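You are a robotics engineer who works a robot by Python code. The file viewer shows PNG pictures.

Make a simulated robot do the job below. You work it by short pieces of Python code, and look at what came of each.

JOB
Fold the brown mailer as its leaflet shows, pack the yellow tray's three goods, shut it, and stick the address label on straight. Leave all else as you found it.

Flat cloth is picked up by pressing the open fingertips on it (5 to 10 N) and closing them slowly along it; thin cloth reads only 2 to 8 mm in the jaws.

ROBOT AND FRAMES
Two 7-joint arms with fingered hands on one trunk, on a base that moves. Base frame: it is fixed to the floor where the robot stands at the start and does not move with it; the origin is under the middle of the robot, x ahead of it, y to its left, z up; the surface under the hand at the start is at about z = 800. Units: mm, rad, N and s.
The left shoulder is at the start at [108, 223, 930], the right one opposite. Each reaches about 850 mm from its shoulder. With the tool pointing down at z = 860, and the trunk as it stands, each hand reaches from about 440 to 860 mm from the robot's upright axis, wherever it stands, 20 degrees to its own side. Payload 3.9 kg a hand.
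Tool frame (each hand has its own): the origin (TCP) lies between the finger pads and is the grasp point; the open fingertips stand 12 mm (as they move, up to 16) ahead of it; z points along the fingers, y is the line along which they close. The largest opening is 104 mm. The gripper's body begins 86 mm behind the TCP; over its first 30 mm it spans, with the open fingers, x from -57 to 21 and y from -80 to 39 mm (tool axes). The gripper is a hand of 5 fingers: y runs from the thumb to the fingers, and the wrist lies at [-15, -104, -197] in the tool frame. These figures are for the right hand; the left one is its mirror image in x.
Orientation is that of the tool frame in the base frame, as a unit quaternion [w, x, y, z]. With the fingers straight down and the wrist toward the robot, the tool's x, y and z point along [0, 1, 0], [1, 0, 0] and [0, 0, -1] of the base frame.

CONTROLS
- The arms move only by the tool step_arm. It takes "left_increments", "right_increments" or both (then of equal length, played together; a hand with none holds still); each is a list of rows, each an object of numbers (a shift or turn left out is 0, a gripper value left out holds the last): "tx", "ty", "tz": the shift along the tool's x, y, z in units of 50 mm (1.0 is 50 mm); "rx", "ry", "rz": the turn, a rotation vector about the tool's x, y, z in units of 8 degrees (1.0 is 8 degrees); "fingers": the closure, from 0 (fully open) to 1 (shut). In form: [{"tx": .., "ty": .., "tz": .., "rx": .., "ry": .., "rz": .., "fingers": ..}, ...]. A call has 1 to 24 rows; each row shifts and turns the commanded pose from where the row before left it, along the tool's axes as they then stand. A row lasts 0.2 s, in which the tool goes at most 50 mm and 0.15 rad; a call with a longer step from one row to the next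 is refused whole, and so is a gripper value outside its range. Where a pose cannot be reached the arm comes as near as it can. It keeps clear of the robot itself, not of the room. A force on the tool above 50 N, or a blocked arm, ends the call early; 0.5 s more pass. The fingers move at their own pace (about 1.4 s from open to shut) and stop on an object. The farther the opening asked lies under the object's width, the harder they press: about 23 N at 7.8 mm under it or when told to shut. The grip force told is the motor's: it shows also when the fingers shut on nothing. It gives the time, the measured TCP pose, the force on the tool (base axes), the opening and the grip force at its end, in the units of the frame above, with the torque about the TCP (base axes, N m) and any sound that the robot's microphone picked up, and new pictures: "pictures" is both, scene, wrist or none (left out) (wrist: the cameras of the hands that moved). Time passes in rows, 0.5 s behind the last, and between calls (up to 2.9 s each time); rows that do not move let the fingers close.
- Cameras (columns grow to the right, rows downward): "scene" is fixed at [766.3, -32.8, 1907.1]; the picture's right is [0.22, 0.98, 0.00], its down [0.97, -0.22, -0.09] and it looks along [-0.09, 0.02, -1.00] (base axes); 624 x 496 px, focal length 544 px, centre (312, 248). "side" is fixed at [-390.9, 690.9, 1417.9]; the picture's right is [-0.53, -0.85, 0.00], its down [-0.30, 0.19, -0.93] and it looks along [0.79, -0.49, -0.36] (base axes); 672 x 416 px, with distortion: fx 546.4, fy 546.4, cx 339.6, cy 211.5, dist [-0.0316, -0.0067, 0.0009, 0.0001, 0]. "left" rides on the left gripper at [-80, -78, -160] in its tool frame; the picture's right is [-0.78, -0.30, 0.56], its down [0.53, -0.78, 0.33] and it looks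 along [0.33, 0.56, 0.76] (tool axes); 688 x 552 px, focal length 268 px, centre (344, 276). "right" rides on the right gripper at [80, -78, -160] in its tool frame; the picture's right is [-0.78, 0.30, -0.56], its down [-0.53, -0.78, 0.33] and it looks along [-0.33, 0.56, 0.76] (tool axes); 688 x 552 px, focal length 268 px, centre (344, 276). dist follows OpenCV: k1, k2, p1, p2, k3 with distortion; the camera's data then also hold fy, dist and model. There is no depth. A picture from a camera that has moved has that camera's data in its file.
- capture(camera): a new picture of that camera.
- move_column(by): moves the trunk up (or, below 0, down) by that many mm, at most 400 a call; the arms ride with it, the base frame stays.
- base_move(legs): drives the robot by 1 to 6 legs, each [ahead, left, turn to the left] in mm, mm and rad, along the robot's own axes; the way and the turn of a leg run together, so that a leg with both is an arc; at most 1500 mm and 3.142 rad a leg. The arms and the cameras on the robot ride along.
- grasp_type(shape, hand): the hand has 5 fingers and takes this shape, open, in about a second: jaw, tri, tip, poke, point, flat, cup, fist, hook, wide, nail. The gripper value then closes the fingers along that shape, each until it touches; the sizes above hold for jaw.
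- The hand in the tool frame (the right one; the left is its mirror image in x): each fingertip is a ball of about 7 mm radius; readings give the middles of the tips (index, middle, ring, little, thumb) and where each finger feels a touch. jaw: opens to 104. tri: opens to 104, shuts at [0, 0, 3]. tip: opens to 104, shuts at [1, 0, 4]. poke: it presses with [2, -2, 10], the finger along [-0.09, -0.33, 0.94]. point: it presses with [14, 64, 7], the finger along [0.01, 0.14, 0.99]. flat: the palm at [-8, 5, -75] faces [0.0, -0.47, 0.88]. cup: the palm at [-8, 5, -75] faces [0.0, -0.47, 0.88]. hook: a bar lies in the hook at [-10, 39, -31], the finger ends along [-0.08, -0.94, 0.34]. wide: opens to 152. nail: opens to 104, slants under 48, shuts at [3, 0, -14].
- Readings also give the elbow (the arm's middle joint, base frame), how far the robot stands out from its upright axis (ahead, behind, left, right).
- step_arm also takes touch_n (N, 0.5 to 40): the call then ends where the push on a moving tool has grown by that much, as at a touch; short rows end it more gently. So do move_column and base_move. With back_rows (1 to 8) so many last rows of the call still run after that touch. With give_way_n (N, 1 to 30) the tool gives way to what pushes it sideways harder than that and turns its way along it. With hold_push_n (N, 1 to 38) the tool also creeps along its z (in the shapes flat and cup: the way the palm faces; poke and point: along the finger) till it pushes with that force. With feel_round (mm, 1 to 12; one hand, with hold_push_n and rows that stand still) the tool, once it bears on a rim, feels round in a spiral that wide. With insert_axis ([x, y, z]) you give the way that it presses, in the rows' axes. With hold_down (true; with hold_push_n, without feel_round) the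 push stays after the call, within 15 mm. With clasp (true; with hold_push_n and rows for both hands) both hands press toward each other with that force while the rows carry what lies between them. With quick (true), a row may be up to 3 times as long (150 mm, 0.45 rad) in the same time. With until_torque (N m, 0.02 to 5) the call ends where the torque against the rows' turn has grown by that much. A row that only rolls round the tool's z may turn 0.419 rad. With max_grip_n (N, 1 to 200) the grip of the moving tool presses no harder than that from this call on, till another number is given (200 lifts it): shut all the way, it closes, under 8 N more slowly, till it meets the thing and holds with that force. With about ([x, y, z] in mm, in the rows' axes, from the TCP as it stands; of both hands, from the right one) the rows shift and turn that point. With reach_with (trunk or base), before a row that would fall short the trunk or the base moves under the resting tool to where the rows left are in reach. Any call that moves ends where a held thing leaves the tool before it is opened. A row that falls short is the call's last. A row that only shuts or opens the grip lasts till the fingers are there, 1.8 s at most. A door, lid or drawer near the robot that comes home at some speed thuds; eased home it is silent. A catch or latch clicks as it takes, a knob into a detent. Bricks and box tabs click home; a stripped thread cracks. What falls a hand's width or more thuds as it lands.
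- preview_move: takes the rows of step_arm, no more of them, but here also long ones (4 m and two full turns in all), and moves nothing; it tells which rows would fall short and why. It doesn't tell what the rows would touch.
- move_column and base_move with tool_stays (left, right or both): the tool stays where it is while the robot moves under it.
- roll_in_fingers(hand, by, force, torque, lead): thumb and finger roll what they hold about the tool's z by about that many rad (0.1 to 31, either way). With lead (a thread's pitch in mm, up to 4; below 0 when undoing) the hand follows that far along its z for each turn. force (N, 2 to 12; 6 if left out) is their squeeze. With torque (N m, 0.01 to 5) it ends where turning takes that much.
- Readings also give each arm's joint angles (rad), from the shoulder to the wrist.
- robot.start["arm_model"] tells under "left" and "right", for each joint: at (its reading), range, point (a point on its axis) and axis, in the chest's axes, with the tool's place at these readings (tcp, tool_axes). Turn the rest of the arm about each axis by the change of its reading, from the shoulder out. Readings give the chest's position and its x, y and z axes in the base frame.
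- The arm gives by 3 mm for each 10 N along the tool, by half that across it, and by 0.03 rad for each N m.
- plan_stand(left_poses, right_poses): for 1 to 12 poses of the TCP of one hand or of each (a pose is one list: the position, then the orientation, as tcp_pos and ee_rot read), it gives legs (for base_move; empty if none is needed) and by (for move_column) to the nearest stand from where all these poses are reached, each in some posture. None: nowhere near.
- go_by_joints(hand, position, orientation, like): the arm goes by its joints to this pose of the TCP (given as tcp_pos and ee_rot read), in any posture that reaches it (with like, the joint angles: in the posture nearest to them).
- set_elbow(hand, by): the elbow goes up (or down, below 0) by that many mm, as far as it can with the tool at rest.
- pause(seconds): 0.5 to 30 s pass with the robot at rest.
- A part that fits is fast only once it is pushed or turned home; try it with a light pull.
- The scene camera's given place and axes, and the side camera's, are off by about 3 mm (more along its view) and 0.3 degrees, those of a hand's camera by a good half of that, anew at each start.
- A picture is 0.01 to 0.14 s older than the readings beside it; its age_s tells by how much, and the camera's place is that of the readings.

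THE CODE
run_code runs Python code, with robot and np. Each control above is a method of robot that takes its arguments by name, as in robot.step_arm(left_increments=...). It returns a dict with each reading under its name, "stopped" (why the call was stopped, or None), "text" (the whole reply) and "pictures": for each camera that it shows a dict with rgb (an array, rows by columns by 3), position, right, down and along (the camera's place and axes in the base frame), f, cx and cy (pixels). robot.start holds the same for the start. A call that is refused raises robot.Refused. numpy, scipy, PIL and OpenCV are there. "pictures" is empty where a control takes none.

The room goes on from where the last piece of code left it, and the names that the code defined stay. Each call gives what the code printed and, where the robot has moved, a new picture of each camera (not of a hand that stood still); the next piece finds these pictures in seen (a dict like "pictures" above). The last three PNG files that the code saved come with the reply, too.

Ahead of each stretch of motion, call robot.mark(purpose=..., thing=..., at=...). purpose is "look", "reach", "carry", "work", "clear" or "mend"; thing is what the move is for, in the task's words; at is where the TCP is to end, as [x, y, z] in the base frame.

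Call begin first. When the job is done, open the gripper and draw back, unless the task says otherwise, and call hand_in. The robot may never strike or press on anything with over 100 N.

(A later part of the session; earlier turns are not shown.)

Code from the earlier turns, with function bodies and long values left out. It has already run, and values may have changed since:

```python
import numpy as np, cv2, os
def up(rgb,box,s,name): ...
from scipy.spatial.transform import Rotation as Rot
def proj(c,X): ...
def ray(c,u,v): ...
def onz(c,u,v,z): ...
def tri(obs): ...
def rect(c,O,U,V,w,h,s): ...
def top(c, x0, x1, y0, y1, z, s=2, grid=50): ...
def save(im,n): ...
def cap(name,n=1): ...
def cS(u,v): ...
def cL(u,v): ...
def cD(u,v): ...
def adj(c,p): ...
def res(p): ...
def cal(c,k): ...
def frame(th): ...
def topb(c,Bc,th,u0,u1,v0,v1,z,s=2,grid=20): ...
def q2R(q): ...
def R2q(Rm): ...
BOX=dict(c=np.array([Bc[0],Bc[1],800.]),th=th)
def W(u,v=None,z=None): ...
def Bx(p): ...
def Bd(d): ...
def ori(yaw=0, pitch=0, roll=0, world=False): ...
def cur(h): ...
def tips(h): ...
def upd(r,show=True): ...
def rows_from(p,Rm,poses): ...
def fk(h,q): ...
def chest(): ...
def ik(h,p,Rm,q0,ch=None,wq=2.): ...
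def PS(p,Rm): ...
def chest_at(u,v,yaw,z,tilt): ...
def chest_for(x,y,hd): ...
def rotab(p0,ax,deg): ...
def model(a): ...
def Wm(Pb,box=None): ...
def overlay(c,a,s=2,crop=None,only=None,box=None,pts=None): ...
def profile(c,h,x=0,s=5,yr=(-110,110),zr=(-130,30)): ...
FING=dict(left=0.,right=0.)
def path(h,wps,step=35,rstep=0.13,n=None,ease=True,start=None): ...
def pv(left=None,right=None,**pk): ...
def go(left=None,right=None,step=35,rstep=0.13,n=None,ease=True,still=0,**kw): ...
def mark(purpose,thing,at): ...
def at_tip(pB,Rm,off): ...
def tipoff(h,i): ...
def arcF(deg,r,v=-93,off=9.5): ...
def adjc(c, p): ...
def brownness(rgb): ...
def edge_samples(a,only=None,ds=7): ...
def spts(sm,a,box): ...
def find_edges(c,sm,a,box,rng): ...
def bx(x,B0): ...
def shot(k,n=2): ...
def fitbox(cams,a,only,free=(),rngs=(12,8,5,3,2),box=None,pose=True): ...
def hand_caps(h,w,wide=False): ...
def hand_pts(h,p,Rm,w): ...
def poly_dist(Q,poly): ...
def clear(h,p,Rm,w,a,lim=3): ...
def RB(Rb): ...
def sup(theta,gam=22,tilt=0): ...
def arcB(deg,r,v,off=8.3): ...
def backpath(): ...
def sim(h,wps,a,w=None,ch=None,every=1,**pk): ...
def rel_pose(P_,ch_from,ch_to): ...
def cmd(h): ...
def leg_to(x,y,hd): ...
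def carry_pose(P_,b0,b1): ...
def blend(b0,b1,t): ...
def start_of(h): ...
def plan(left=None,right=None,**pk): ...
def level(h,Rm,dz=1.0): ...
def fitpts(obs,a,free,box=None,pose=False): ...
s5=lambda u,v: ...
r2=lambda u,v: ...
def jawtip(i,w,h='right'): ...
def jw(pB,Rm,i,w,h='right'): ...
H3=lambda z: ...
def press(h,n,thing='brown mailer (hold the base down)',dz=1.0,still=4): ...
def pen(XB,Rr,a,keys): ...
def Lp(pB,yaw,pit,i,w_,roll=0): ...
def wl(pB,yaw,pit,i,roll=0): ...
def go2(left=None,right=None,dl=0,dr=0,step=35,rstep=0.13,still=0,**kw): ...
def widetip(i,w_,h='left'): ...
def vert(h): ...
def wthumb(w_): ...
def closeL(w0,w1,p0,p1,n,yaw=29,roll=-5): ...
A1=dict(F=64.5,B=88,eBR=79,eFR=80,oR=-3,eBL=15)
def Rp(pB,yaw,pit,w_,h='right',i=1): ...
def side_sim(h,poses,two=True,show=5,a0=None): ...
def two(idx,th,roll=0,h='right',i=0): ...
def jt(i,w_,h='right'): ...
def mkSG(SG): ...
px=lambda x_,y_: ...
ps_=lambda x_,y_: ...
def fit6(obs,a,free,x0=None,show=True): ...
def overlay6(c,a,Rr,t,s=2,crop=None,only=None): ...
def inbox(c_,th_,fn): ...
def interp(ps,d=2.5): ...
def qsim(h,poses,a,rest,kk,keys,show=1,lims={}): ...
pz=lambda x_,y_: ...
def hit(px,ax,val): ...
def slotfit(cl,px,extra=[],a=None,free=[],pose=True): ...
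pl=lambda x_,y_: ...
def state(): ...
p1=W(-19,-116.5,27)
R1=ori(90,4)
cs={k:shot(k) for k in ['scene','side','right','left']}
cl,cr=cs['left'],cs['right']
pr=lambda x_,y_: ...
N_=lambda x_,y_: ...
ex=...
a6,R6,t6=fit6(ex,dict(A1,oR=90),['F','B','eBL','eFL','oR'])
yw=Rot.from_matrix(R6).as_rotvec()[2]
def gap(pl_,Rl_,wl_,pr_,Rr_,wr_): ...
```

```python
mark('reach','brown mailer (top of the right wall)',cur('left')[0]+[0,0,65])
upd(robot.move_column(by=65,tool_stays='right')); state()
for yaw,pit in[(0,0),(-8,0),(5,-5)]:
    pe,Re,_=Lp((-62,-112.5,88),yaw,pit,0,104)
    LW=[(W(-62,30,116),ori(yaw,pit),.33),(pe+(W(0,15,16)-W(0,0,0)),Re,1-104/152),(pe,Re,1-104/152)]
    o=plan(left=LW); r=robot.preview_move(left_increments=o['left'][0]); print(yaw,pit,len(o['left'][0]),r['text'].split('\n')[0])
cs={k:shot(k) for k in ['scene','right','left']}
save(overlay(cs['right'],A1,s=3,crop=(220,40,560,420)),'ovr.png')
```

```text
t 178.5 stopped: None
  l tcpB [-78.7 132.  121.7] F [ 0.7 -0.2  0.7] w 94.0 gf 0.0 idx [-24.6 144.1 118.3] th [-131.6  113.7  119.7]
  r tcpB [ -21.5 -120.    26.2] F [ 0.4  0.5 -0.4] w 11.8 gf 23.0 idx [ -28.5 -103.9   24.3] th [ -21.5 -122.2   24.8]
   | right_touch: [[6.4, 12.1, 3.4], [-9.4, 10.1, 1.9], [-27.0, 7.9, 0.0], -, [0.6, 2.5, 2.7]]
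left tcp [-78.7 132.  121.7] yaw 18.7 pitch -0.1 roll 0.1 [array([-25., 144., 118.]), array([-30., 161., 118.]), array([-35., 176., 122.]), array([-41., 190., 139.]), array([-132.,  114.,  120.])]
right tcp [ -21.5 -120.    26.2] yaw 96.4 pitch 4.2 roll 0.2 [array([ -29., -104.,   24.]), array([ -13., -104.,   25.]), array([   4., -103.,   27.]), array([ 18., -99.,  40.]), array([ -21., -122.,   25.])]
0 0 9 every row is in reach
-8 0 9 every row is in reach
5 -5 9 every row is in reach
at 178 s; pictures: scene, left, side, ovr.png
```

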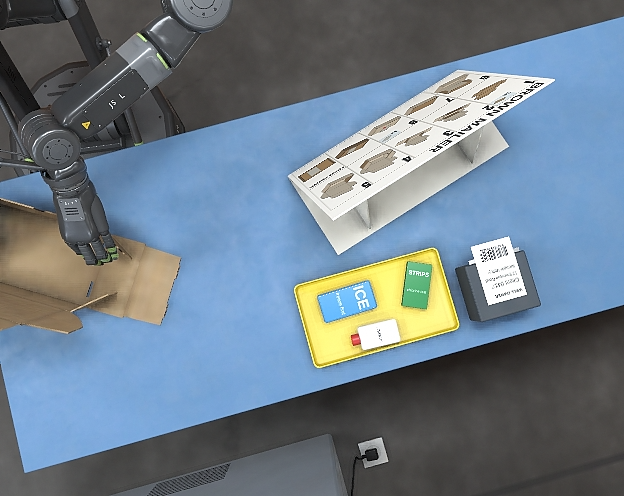

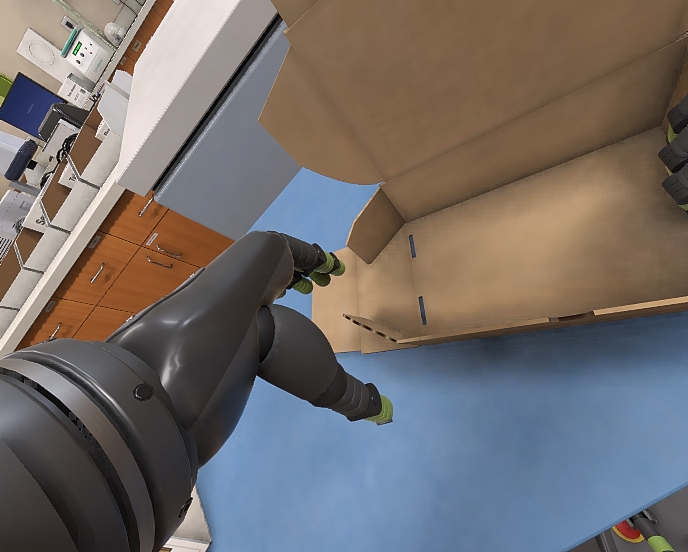

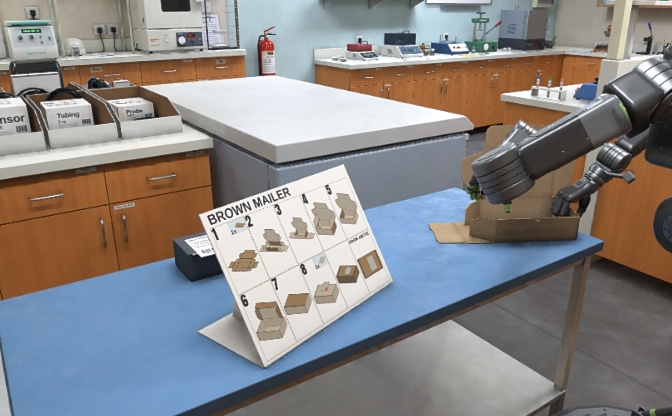

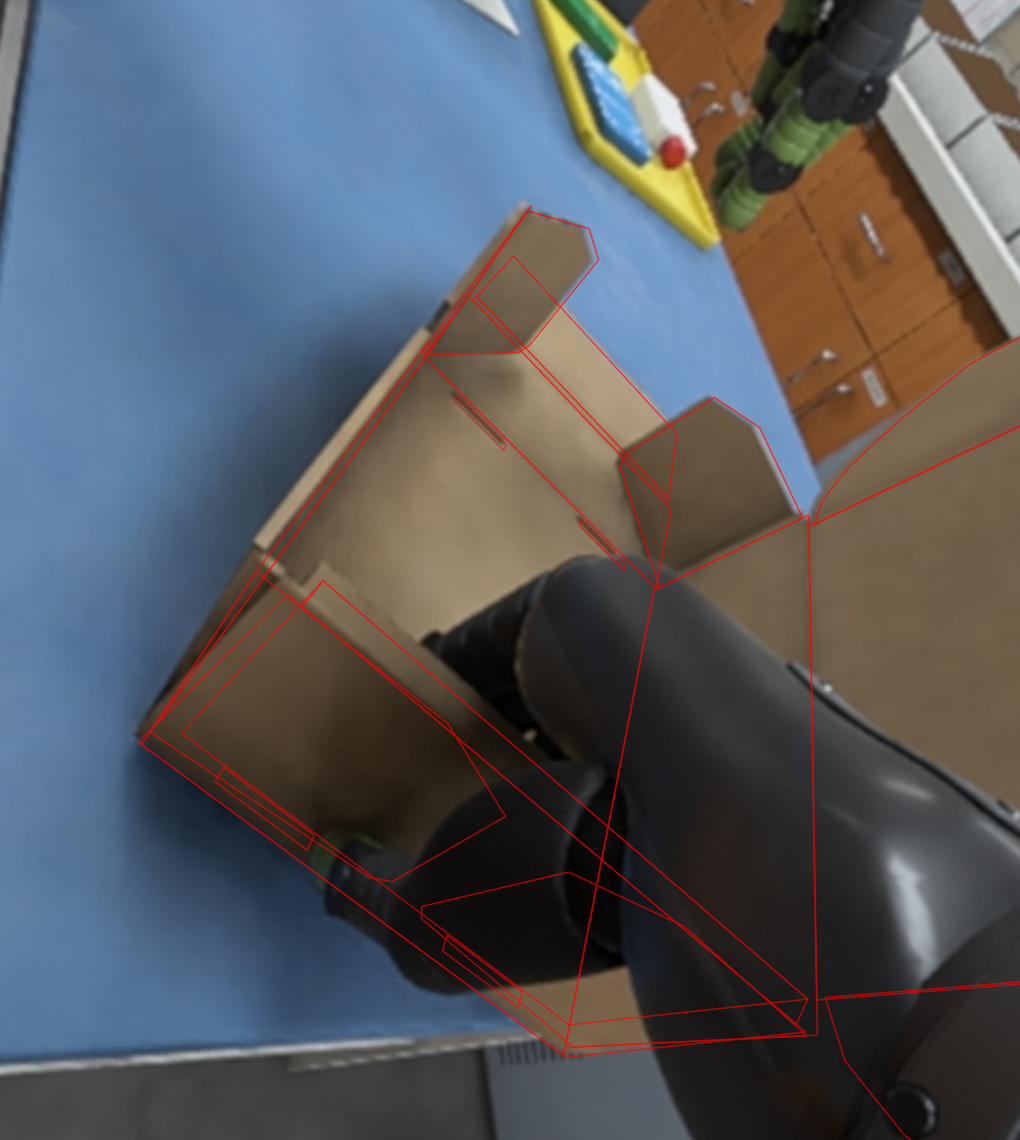

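```python
pe,Re,_=Lp((-62,-108,101),0,0,0,104)
LW=[(W(-66,30,116),ori(2,0),.33),(pe,Re,1-104/152)]
pr_,Rr_=cur('right'); RW=[(pr_-[0,0,4.5],Rr_)]
mark('reach','brown mailer (top of the right wall)',pe)
go(left=LW,right=RW,step=30); state()
cs={k:shot(k,4) for k in ['scene','side','right','left']}
save(overlay(cs['right'],A1,s=4,crop=(230,130,450,330),pts=[tips('left')[0]]),'ovr.png'); save(overlay(cs['left'],A1,s=4,crop=(220,130,480,350),pts=[tips('left')[0]]),'ovl.png')
```

```text
t 181.0 stopped: None
  l tcpB [-121.1 -102.3  102.3] F [-0.3  0.4  0.7] w 103.4 gf 0.0 idx [ -64.2 -108.6  100.1] th [-181.4 -102.1  100.1]
  r tcpB [ -21.6 -122.1   21.3] F [ 0.7 -0.6  2.8] w 11.5 gf 23.3 idx [ -28.7 -106.    19.5] th [ -21.6 -124.2   19.9]
   | right_touch: [[6.7, 11.6, 2.8], [-10.5, 10.5, 1.4], [-27.1, 7.9, -0.6], -, [0.2, 1.5, 1.8]]
   | left joints allow a turn about the tool's z of: [4.712, -0.873]
   | right joints allow a turn about the tool's z of: [1.396, -0.349]
left tcp [-121.1 -102.3  102.3] yaw 0.1 pitch 0.1 roll 0.1 [array([ -64., -109.,  100.]), array([-62., -92.,  99.]), array([-61., -74., 103.]), array([-66., -59., 121.]), array([-181., -102.,  100.])]
right tcp [ -21.6 -122.1   21.3] yaw 96.4 pitch 4.3 roll 0.2 [array([ -29., -106.,   19.]), array([ -12., -105.,   21.]), array([   4., -105.,   22.]), array([  18., -101.,   36.]), array([ -22., -124.,   20.])]
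at 181 s; pictures: scene, right, left, side, ovr.png, ovl.png
```

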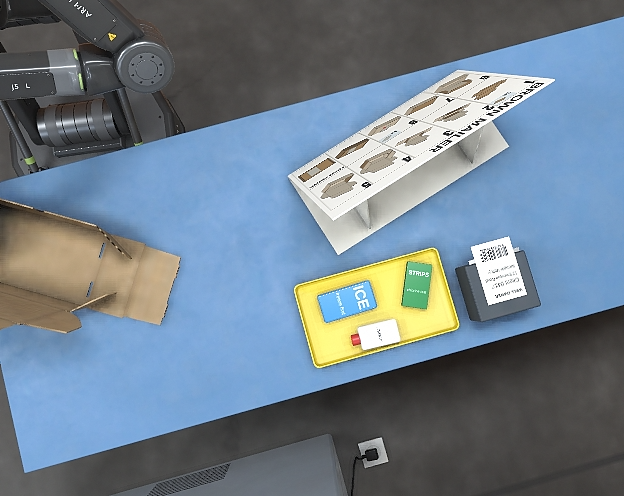

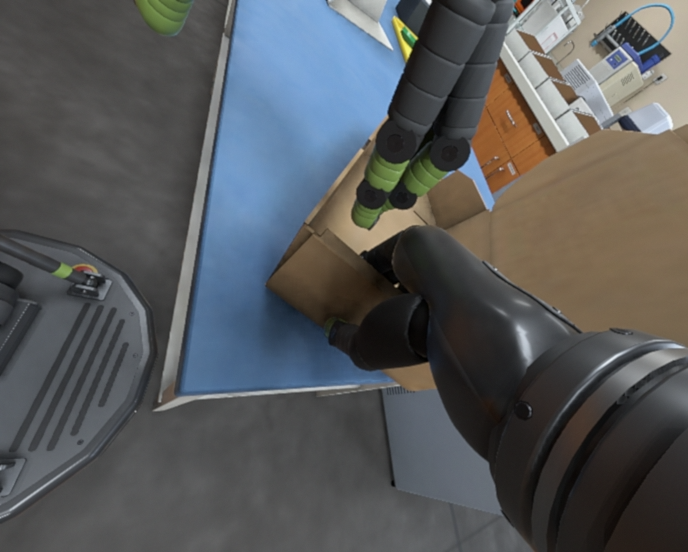

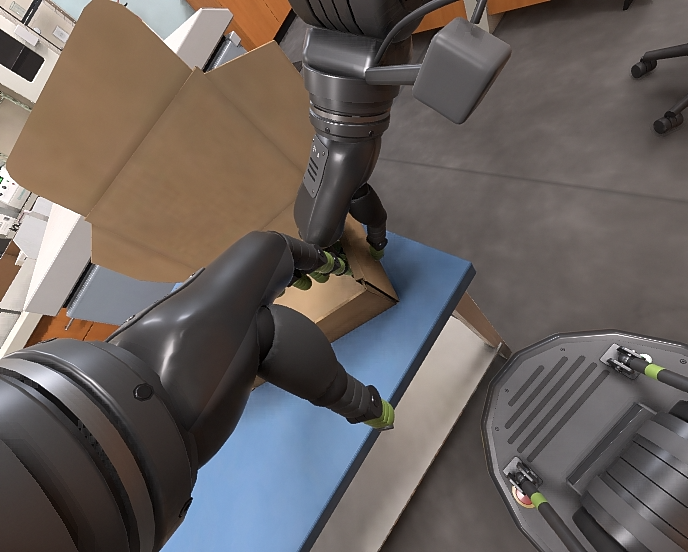

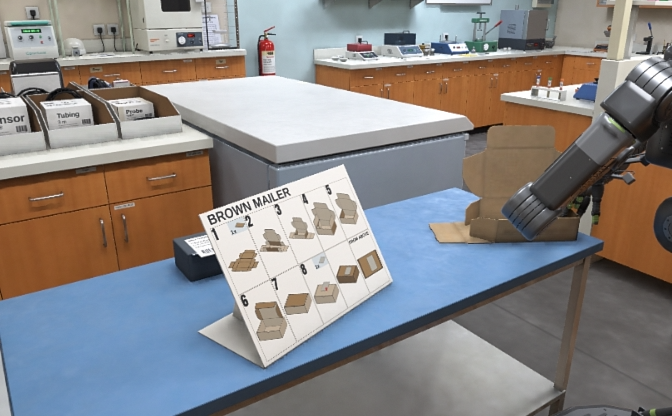

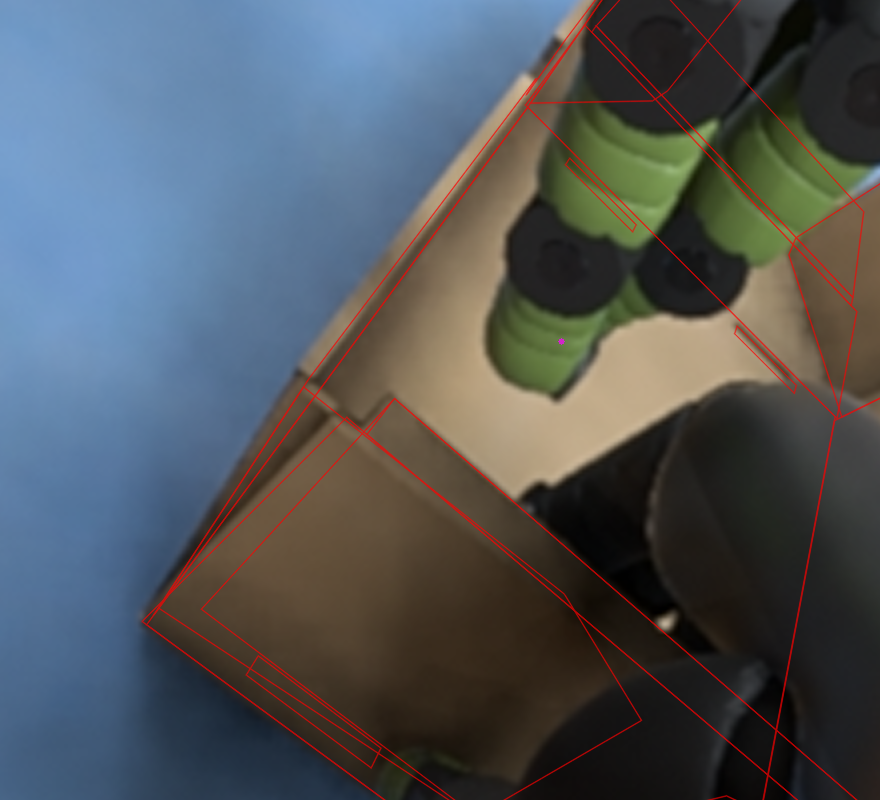

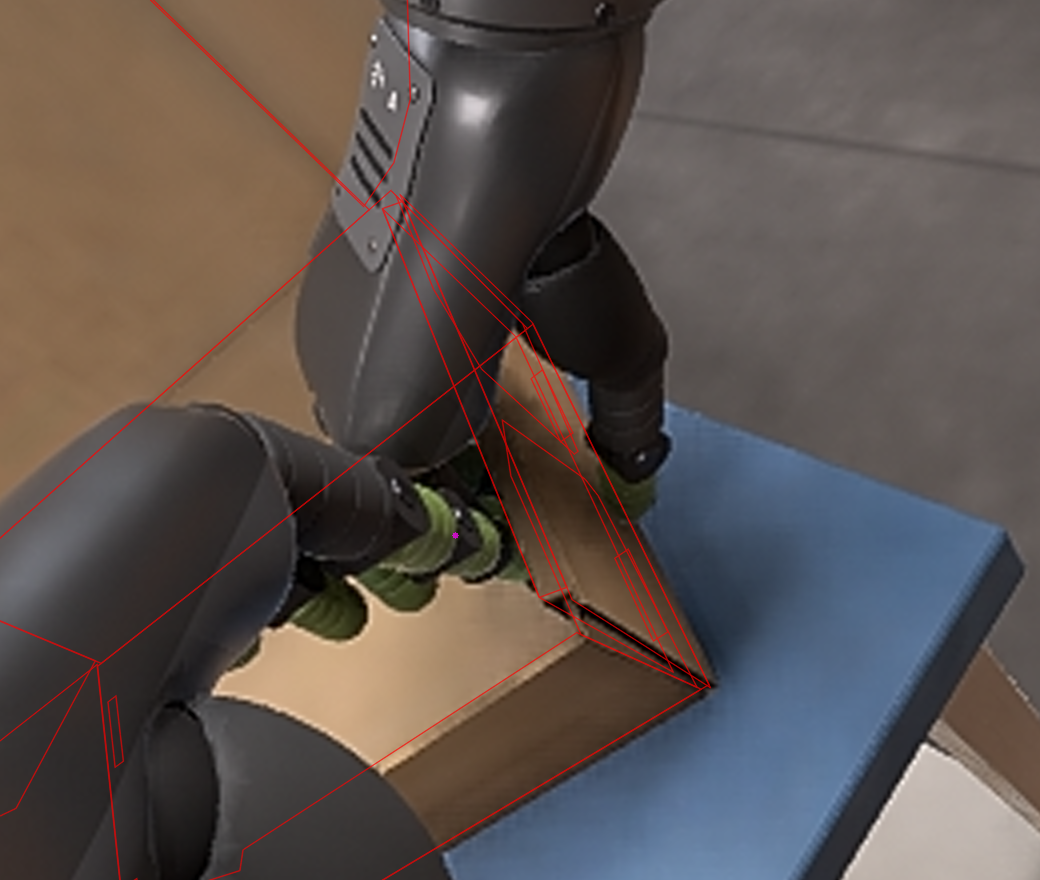

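```python
X,e=tri([(cs['right'],230+392/4,130+397/4),(cs['left'],220+541/4,130+597/4)]); print('spine inner corner',Bx(X).round(1),e)
X2,e=tri([(cs['right'],230+362/4,130+428/4),(cs['left'],220+568/4,130+592/4)]); print('spine outer corner',Bx(X2).round(1),e)
vb=Bx(X)[1]-1.0; zb=Bx(X)[2]
p1,R1=at_tip((-62,vb,zb+9.5),ori(0,0),tipoff('left',0))
mark('work','brown mailer (press the top of the right inner wall down)',p1-[0,0,6])
go(left=[(p1,R1)],n=3)
upd(robot.step_arm(left_increments=[{'tx':0.}]*6,hold_push_n=28,hold_down=True)); state()
cs={k:shot(k,2) for k in ['right','left']}
save(cv2.resize(cs['right']['rgb'][150:330,240:450],None,fx=4,fy=4,interpolation=cv2.INTER_CUBIC),'ovr.png'); save(cv2.resize(cs['left']['rgb'][180:340,270:430],None,fx=5,fy=5,interpolation=cv2.INTER_CUBIC),'ovl.png')
```

```text
spine inner corner [ -74.5 -112.7   78.1] [array([-0.,  0.]), array([-0.,  0.])]
spine outer corner [ -75.1 -117.7   74.8] [array([-0.2,  0. ]), array([-0.1, -0. ])]
t 182.7 stopped: None
  l tcpB [-119.6 -107.5   90.9] F [-0.5  0.7 -0.6] w 103.4 gf 0.0 idx [ -62.7 -113.9   88.7] th [-179.9 -107.4   88.7]
  r tcpB [ -21.9 -122.1   21.3] F [ 1.  -0.1  2.1] w 11.6 gf 23.0 idx [ -28.9 -106.    19.5] th [ -21.8 -124.2   19.9]
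   | right_touch: [[5.9, 12.0, 2.5], [-9.6, 10.4, 2.1], [-26.7, 7.8, -0.4], -, [-1.3, 1.7, 2.5]]
   | left joints allow a turn about the tool's z of: [4.712, -0.873]
t 184.3 stopped: None
  l tcpB [-118.7 -109.4   79.4] F [-6.2 -2.1 22.4] w 104.0 gf 0.0 idx [ -59.6 -115.2   80.9] th [-178.8 -108.9   74.1]
  r tcpB [ -19.9 -121.9   23.6] F [2.4 1.3 0.1] w 11.5 gf 23.3 idx [ -27.  -105.9   21.9] th [ -18.4 -124.5   22.5]
   | left_mean force: [-3.11, 1.34, 14.45]
   | left_still pressing with: 28
   | left_touch: [[-5.1, 60.1, 5.4], -, -, -, -]
   | right_mean force: [1.87, 0.18, 0.6]
   | right_touch: [[5.9, 12.0, 2.7], [-9.5, 9.6, 1.5], [-27.0, 7.5, 0.3], -, [-0.8, 2.3, 2.4]]
   | left joints allow a turn about the tool's z of: [4.712, -1.047]
left tcp [-118.7 -109.4   79.4] yaw -0.2 pitch 3.1 roll -0.6 [array([ -60., -115.,   81.]), array([-59., -99.,  79.]), array([-59., -82.,  83.]), array([-65., -67., 101.]), array([-179., -109.,   74.])]
right tcp [ -19.9 -121.9   23.6] yaw 96.2 pitch 4.2 roll 0.0 [array([ -27., -106.,   22.]), array([ -12., -106.,   23.]), array([   6., -105.,   25.]), array([  20., -101.,   38.]), array([ -18., -125.,   22.])]
at 184 s; pictures: scene, left, side, ovr.png, ovl.png
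```

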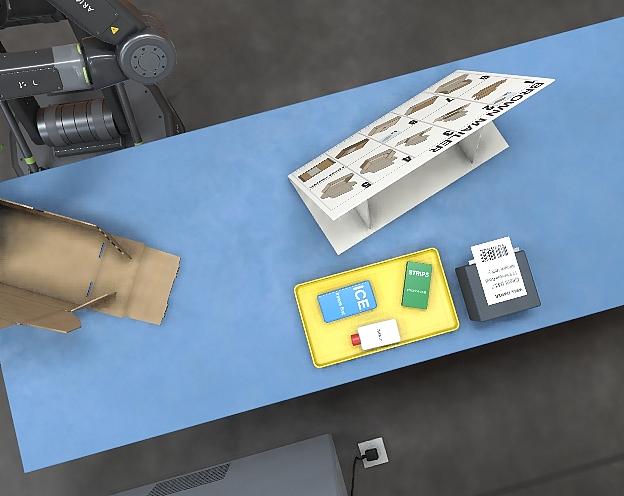

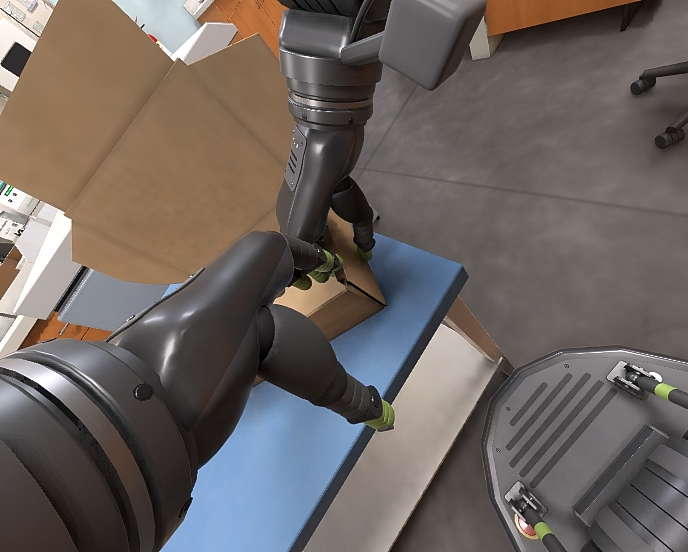

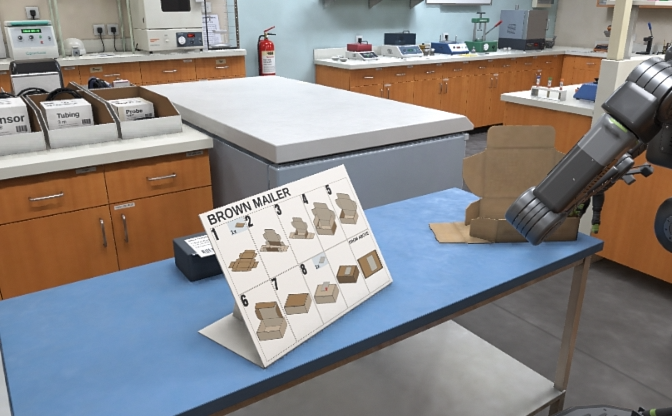

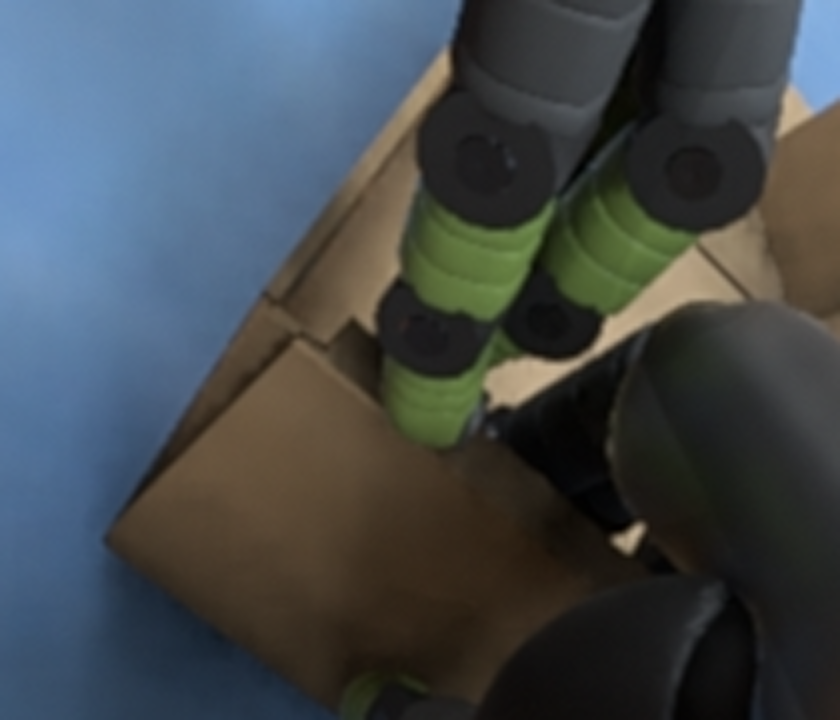

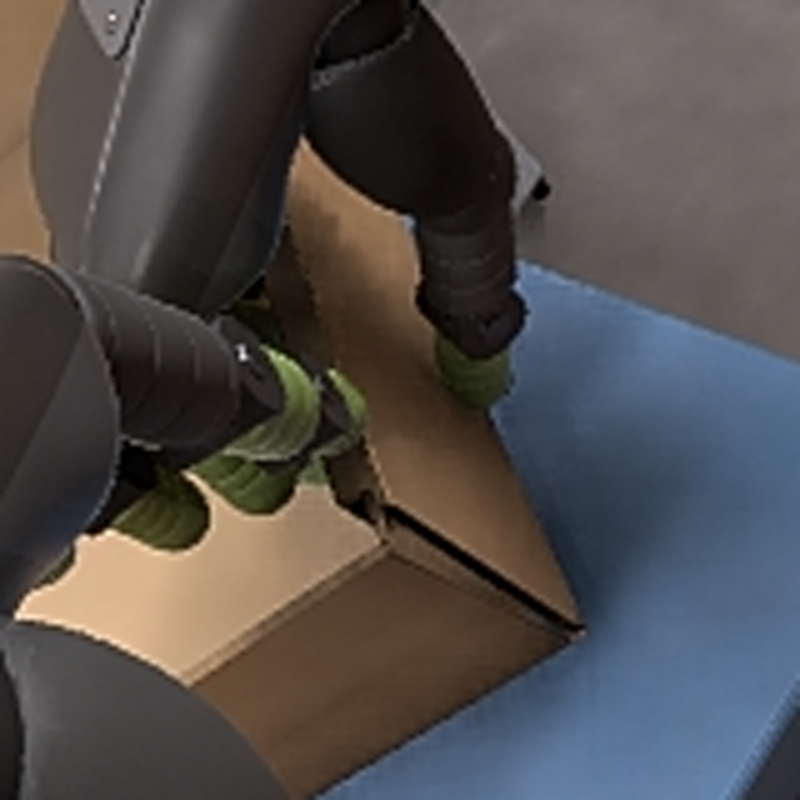

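```python
mark('work','brown mailer (press the top of the right inner wall down)',cur('right')[0])
upd(robot.step_arm(right_increments=[{'tx':0.}]*6,max_grip_n=5)); state()
cs={k:shot(k,2) for k in ['right','left']}
save(cv2.resize(cs['right']['rgb'][150:330,240:450],None,fx=4,fy=4,interpolation=cv2.INTER_CUBIC),'ovr.png'); save(cv2.resize(cs['left']['rgb'][180:340,270:430],None,fx=5,fy=5,interpolation=cv2.INTER_CUBIC),'ovl.png')
```

```text
t 186.0 stopped: None
  l tcpB [-119.  -111.8   78. ] F [-6.4 -1.9 27.5] w 104.6 gf 0.1 idx [ -59.9 -117.7   80.3] th [-179.  -111.2   71.8]
  r tcpB [ -20.6 -121.4   22.8] F [2.8 2.3 0. ] w 12.5 gf 4.9 idx [ -28.8 -104.7   19.9] th [ -19.8 -125.9   20.3]
   | left_mean force: [-6.03, 1.56, 25.0]
   | left_still pressing with: 28
   | left_touch: [[-5.4, 61.1, 4.6], -, -, -, -]
   | right_mean force: [3.34, 0.78, -0.09]
   | right_touch: [[6.0, 11.7, 3.2], [-10.3, 10.3, 3.1], [-27.4, 8.0, 1.2], -, [-0.2, 0.7, 2.2]]
   | right joints allow a turn about the tool's z of: [1.571, -0.349]
left tcp [-119.  -111.8   78. ] yaw -0.3 pitch 3.9 roll -0.8 [array([ -60., -118.,   80.]), array([ -60., -102.,   78.]), array([-59., -84.,  82.]), array([-65., -69., 100.]), array([-179., -111.,   72.])]
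right tcp [ -20.6 -121.4   22.8] yaw 96.2 pitch 4.3 roll 0.0 [array([ -29., -105.,   20.]), array([ -11., -104.,   21.]), array([   5., -104.,   23.]), array([ 19., -99.,  37.]), array([ -20., -126.,   20.])]
at 186 s; pictures: scene, side, ovr.png, ovl.png
```

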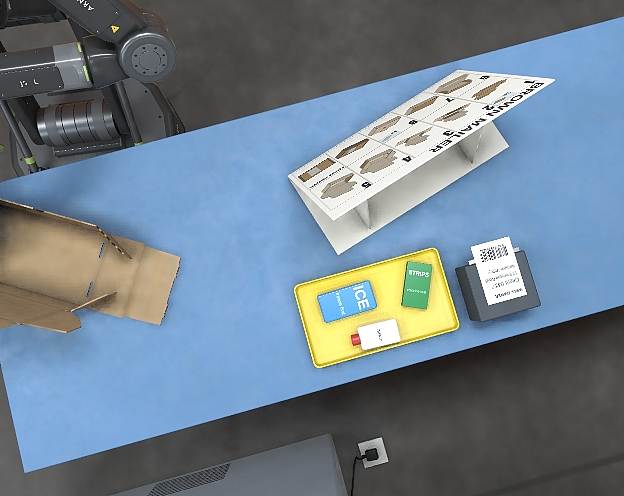

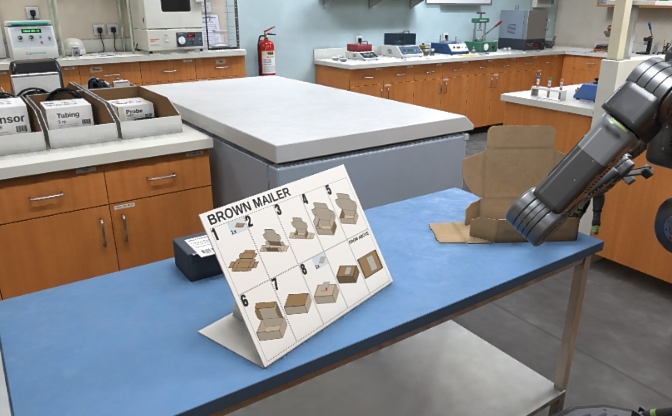

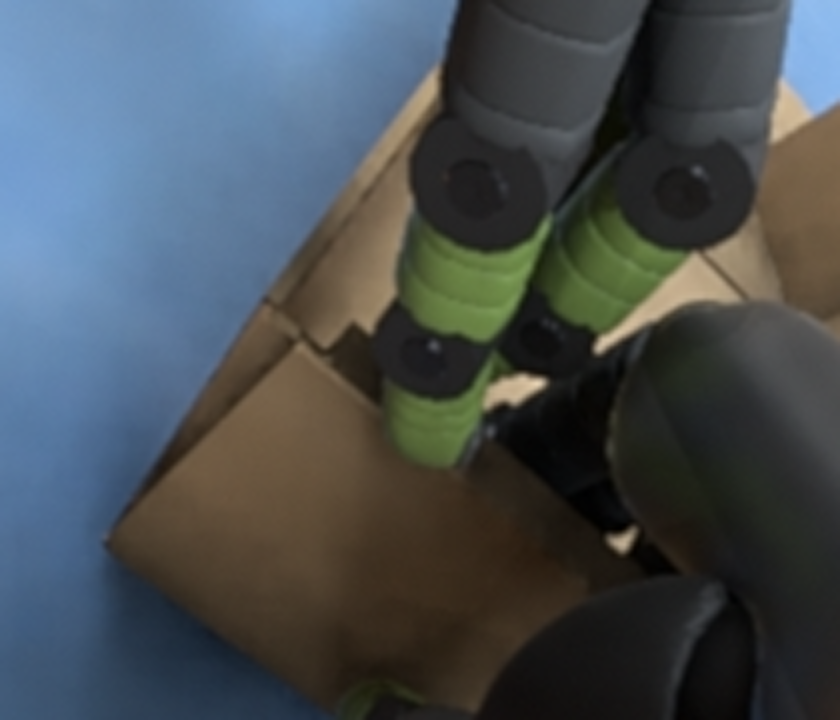

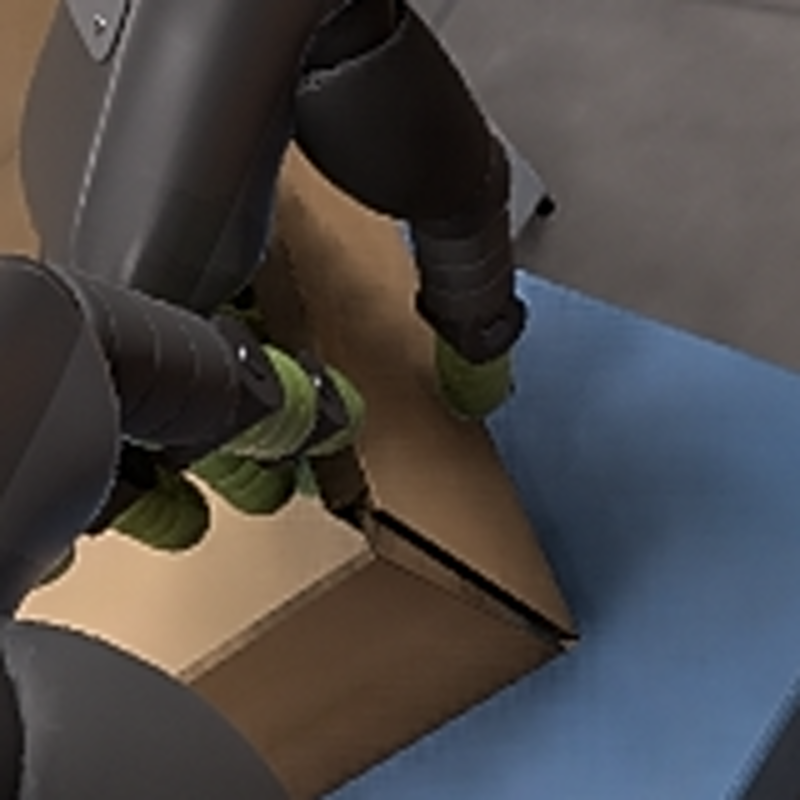

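```python
X,e=tri([(cs['right'],240+355/4,150+322/4),(cs['left'],270+333/5,180+510/5)]); print('spine inner corner',Bx(X).round(1),e)
pc,_=cmd('left'); pm,Rm=cur('left'); print(Bx(pc))
R1=ori(0,0); mo=np.array([11,59.6,3.3])
vb=Bx(X)[1]+1.5
p1,_=at_tip((-63,vb,86.5),R1,mo); pmid=W(*(Bx(p1)*[1,0,1]+[0,Bx(pm)[1]-6,4]))
print(gap(p1,R1,104,*cur('right'),12))
rows=path('left',[(pmid,R1),(p1,R1)],n=4,start=(pc,R1))[0]
mark('mend','brown mailer (press the top of the right inner wall down)',p1-[0,0,8])
upd(robot.step_arm(left_increments=rows))
upd(robot.step_arm(left_increments=[{'tx':0.}]*8,hold_push_n=36,hold_down=True)); state()
cs={k:shot(k,2) for k in ['right','left']}
save(cv2.resize(cs['right']['rgb'][150:330,240:450],None,fx=4,fy=4,interpolation=cv2.INTER_CUBIC),'ovr.png'); save(cv2.resize(cs['left']['rgb'][180:340,270:430],None,fx=5,fy=5,interpolation=cv2.INTER_CUBIC),'ovl.png')
```

```text
spine inner corner [ -74.5 -111.4   74.7] [array([-0.5,  0.2]), array([-0.3, -0.1])]
[-118.35009965 -106.29242881   60.19698419]
(np.float64(12.8), 'mid', 'palm')
t 187.3 stopped: None
  l tcpB [-124.3 -121.4   92.2] F [ 1.4  0.1 -0.8] w 103.2 gf 0.0 idx [ -69.9 -127.4   88.1] th [-184.6 -121.1   90.2]
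  r tcpB [ -20.  -121.6   22.4] F [-0.5  0.5  0.7] w 12.6 gf 5.0 idx [ -27.1 -106.    20.7] th [ -19.2 -126.1   19.9]
   | right_touch: [[6.1, 10.8, 3.1], [-9.8, 9.2, 1.8], [-25.8, 8.3, -0.1], -, [-1.1, 0.8, 2.1]]
   | left joints allow a turn about the tool's z of: [4.712, -0.873]
t 189.5 stopped: None
  l tcpB [-122.4 -121.8   82.4] F [-12.1   1.9  36.6] w 102.9 gf 0.0 idx [ -65.8 -127.9   83.7] th [-182.3 -121.7   75.1]
  r tcpB [ -22.1 -121.3   21.7] F [ 2.9  0.1 -0.4] w 12.5 gf 4.6 idx [ -29.2 -105.7   19.9] th [ -20.  -126.9   19.1]
   | left_mean force: [-4.76, 4.47, 23.67]
   | left_still pressing with: 36
   | left_touch: [-, [8.8, 59.5, 11.7], -, -, -]
   | right_mean force: [2.16, -0.14, 0.25]
   | right_touch: [[6.0, 11.3, 3.4], -, [-27.3, 7.0, 0.1], -, [-2.0, -0.4, 1.7]]
   | left joints allow a turn about the tool's z of: [4.887, -0.873]
   | heard: click, click
left tcp [-122.4 -121.8   82.4] yaw 0.2 pitch 4.9 roll -0.0 [array([ -66., -128.,   84.]), array([ -64., -110.,   84.]), array([-63., -94.,  88.]), array([-69., -79., 106.]), array([-182., -122.,   75.])]
right tcp [ -22.1 -121.3   21.7] yaw 96.4 pitch 4.2 roll -0.4 [array([ -29., -106.,   20.]), array([ -13., -104.,   20.]), array([   4., -106.,   23.]), array([ 18., -99.,  36.]), array([ -20., -127.,   19.])]
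at 190 s; pictures: scene, left, side, ovr.png, ovl.png
```

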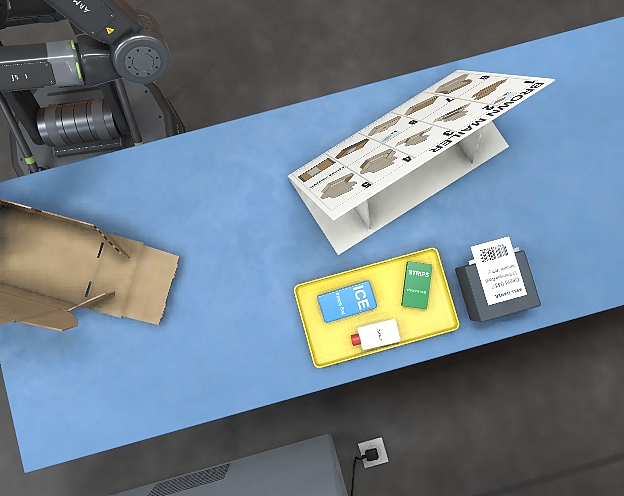

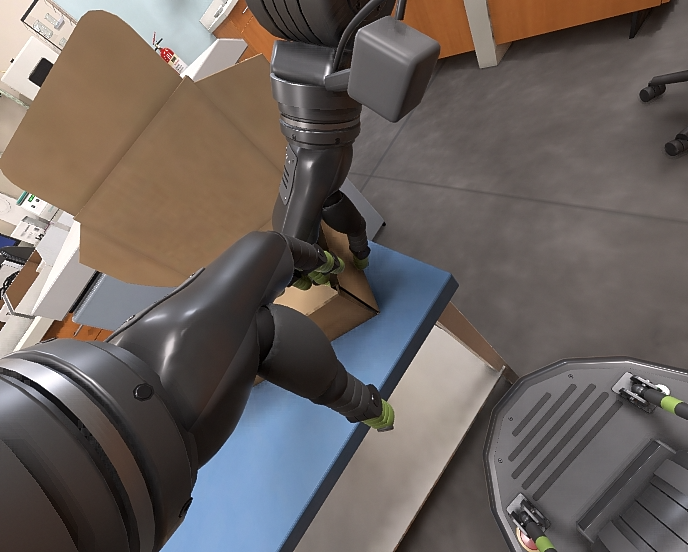

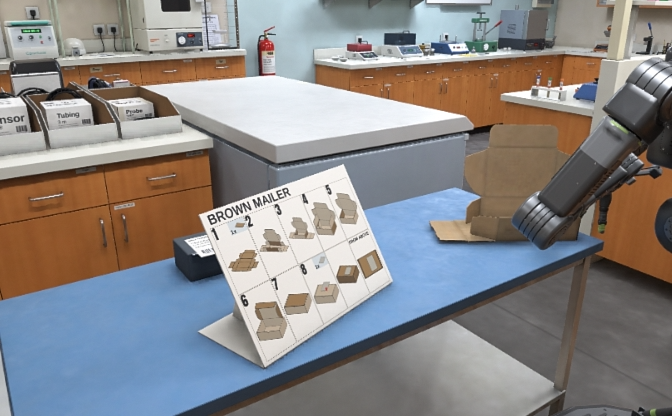

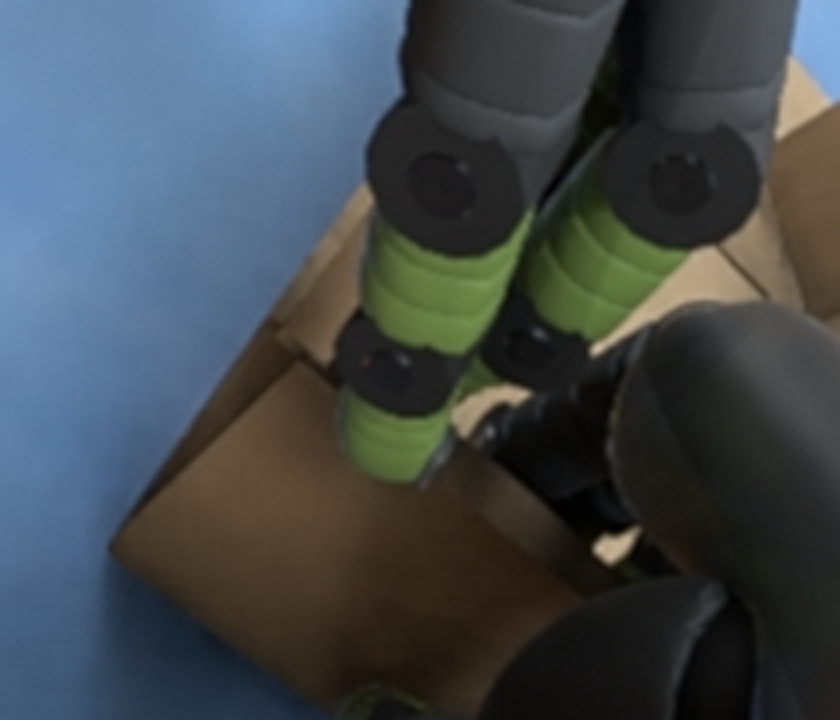

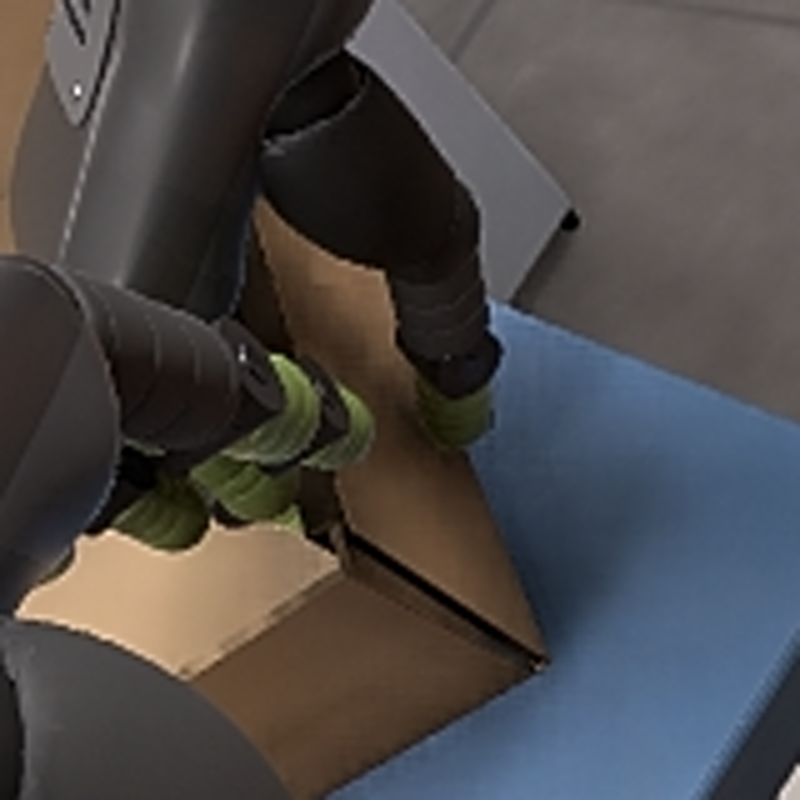

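```python
pc,_=cmd('left'); R1=ori(0,0); pm=Bx(cur('left')[0])
LW=[(W(pm[0]-3,pm[1]+2,100),R1),(W(-125,-60,125),ori(8,0)),(W(-110,110,135),ori(35,0))]
rows=path('left',LW,start=(pc,R1),step=32)[0]
r=robot.preview_move(left_increments=rows); print(len(rows),r['text'].split('\n')[0],LW[-1][0].round())
mark('clear','brown mailer (top of the right wall)',LW[-1][0])
upd(robot.step_arm(left_increments=rows))
upd(robot.grasp_type(shape='jaw',hand='left')); FING['left']=0.
mark('work','brown mailer (grip the right wall)',cur('right')[0])
upd(robot.step_arm(right_increments=[{'fingers':1.0},{'tx':0.}],max_grip_n=200)); state()
cs={k:shot(k,2) for k in ['scene','right','left']}
A1.update(F=87,B=87,sR=88,iR=181)
save(overlay(cs['right'],A1,s=3,crop=(220,40,560,420)),'ovr.png'); save(overlay(cs['left'],A1,s=1.5),'ovl.png')
```

```text
10 every row is in reach [ 521. -389.  935.]
t 192.4 stopped: None
  l tcpB [-110.4  109.7  137.8] F [ 0.1 -0.2 -0.3] w 103.0 gf 0.2 idx [-60.3 136.7 134.4] th [-160.1   75.6  135.4]
  r tcpB [ -20.6 -121.    21.3] F [ 0.4 -0.3  2.2] w 12.8 gf 4.7 idx [ -27.8 -105.4   19.6] th [ -18.6 -126.6   18.7]
   | right_touch: [[6.0, 10.7, 3.5], -, [-26.9, 7.3, 0.5], -, [-0.5, 0.3, 2.7]]
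   | left joints allow a turn about the tool's z of: [4.363, -0.524]
t 193.3 stopped: None
  l tcpB [-109.7  109.5  137.8] F [ 0.7 -0.8  0.2] w 102.7 gf 0.1 idx [-59.6 136.5 134.4] th [-159.4   75.4  135.4]
  r tcpB [ -20.6 -121.1   21.3] F [-0.6 -0.1  1. ] w 12.8 gf 5.0 idx [ -27.8 -105.5   19.6] th [ -18.6 -126.7   18.7]
   | right_touch: [[6.0, 11.2, 2.8], -, [-26.7, 6.9, 0.4], -, [-1.3, -0.1, 2.4]]
t 194.2 stopped: None
  l tcpB [-110.7  109.2  138.6] F [ 0.6 -0.2  0.2] w 102.7 gf 0.1 idx [-60.7 136.2 135.2] th [-160.5   75.1  136.2]
  r tcpB [ -20.5 -121.1   21. ] F [-0.1  0.5  1.1] w 10.2 gf 22.9 idx [ -27.7 -105.5   19.3] th [ -20.5 -125.    18.8]
   | left_mean force: [-0.07, -0.2, 0.13]
   | right_mean force: [-0.05, -0.22, 0.73]
   | right_touch: [[6.9, 10.8, 2.4], [-10.4, 9.0, 1.9], [-26.5, 8.1, -0.2], -, [-0.3, 0.8, 2.0]]
   | right joints allow a turn about the tool's z of: [2.269, -0.349]
left tcp [-110.7  109.2  138.6] yaw 34.7 pitch 0.2 roll -0.1 [array([-61., 136., 135.]), array([-69., 152., 135.]), array([-77., 166., 139.]), array([-90., 176., 158.]), array([-160.,   75.,  136.])]
right tcp [ -20.5 -121.1   21. ] yaw 96.5 pitch 4.1 roll 0.1 [array([ -28., -106.,   19.]), array([ -11., -105.,   19.]), array([   6., -105.,   22.]), array([ 20., -99.,  35.]), array([ -21., -125.,   19.])]
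at 194 s; pictures: scene, left, side, ovr.png, ovl.png
```

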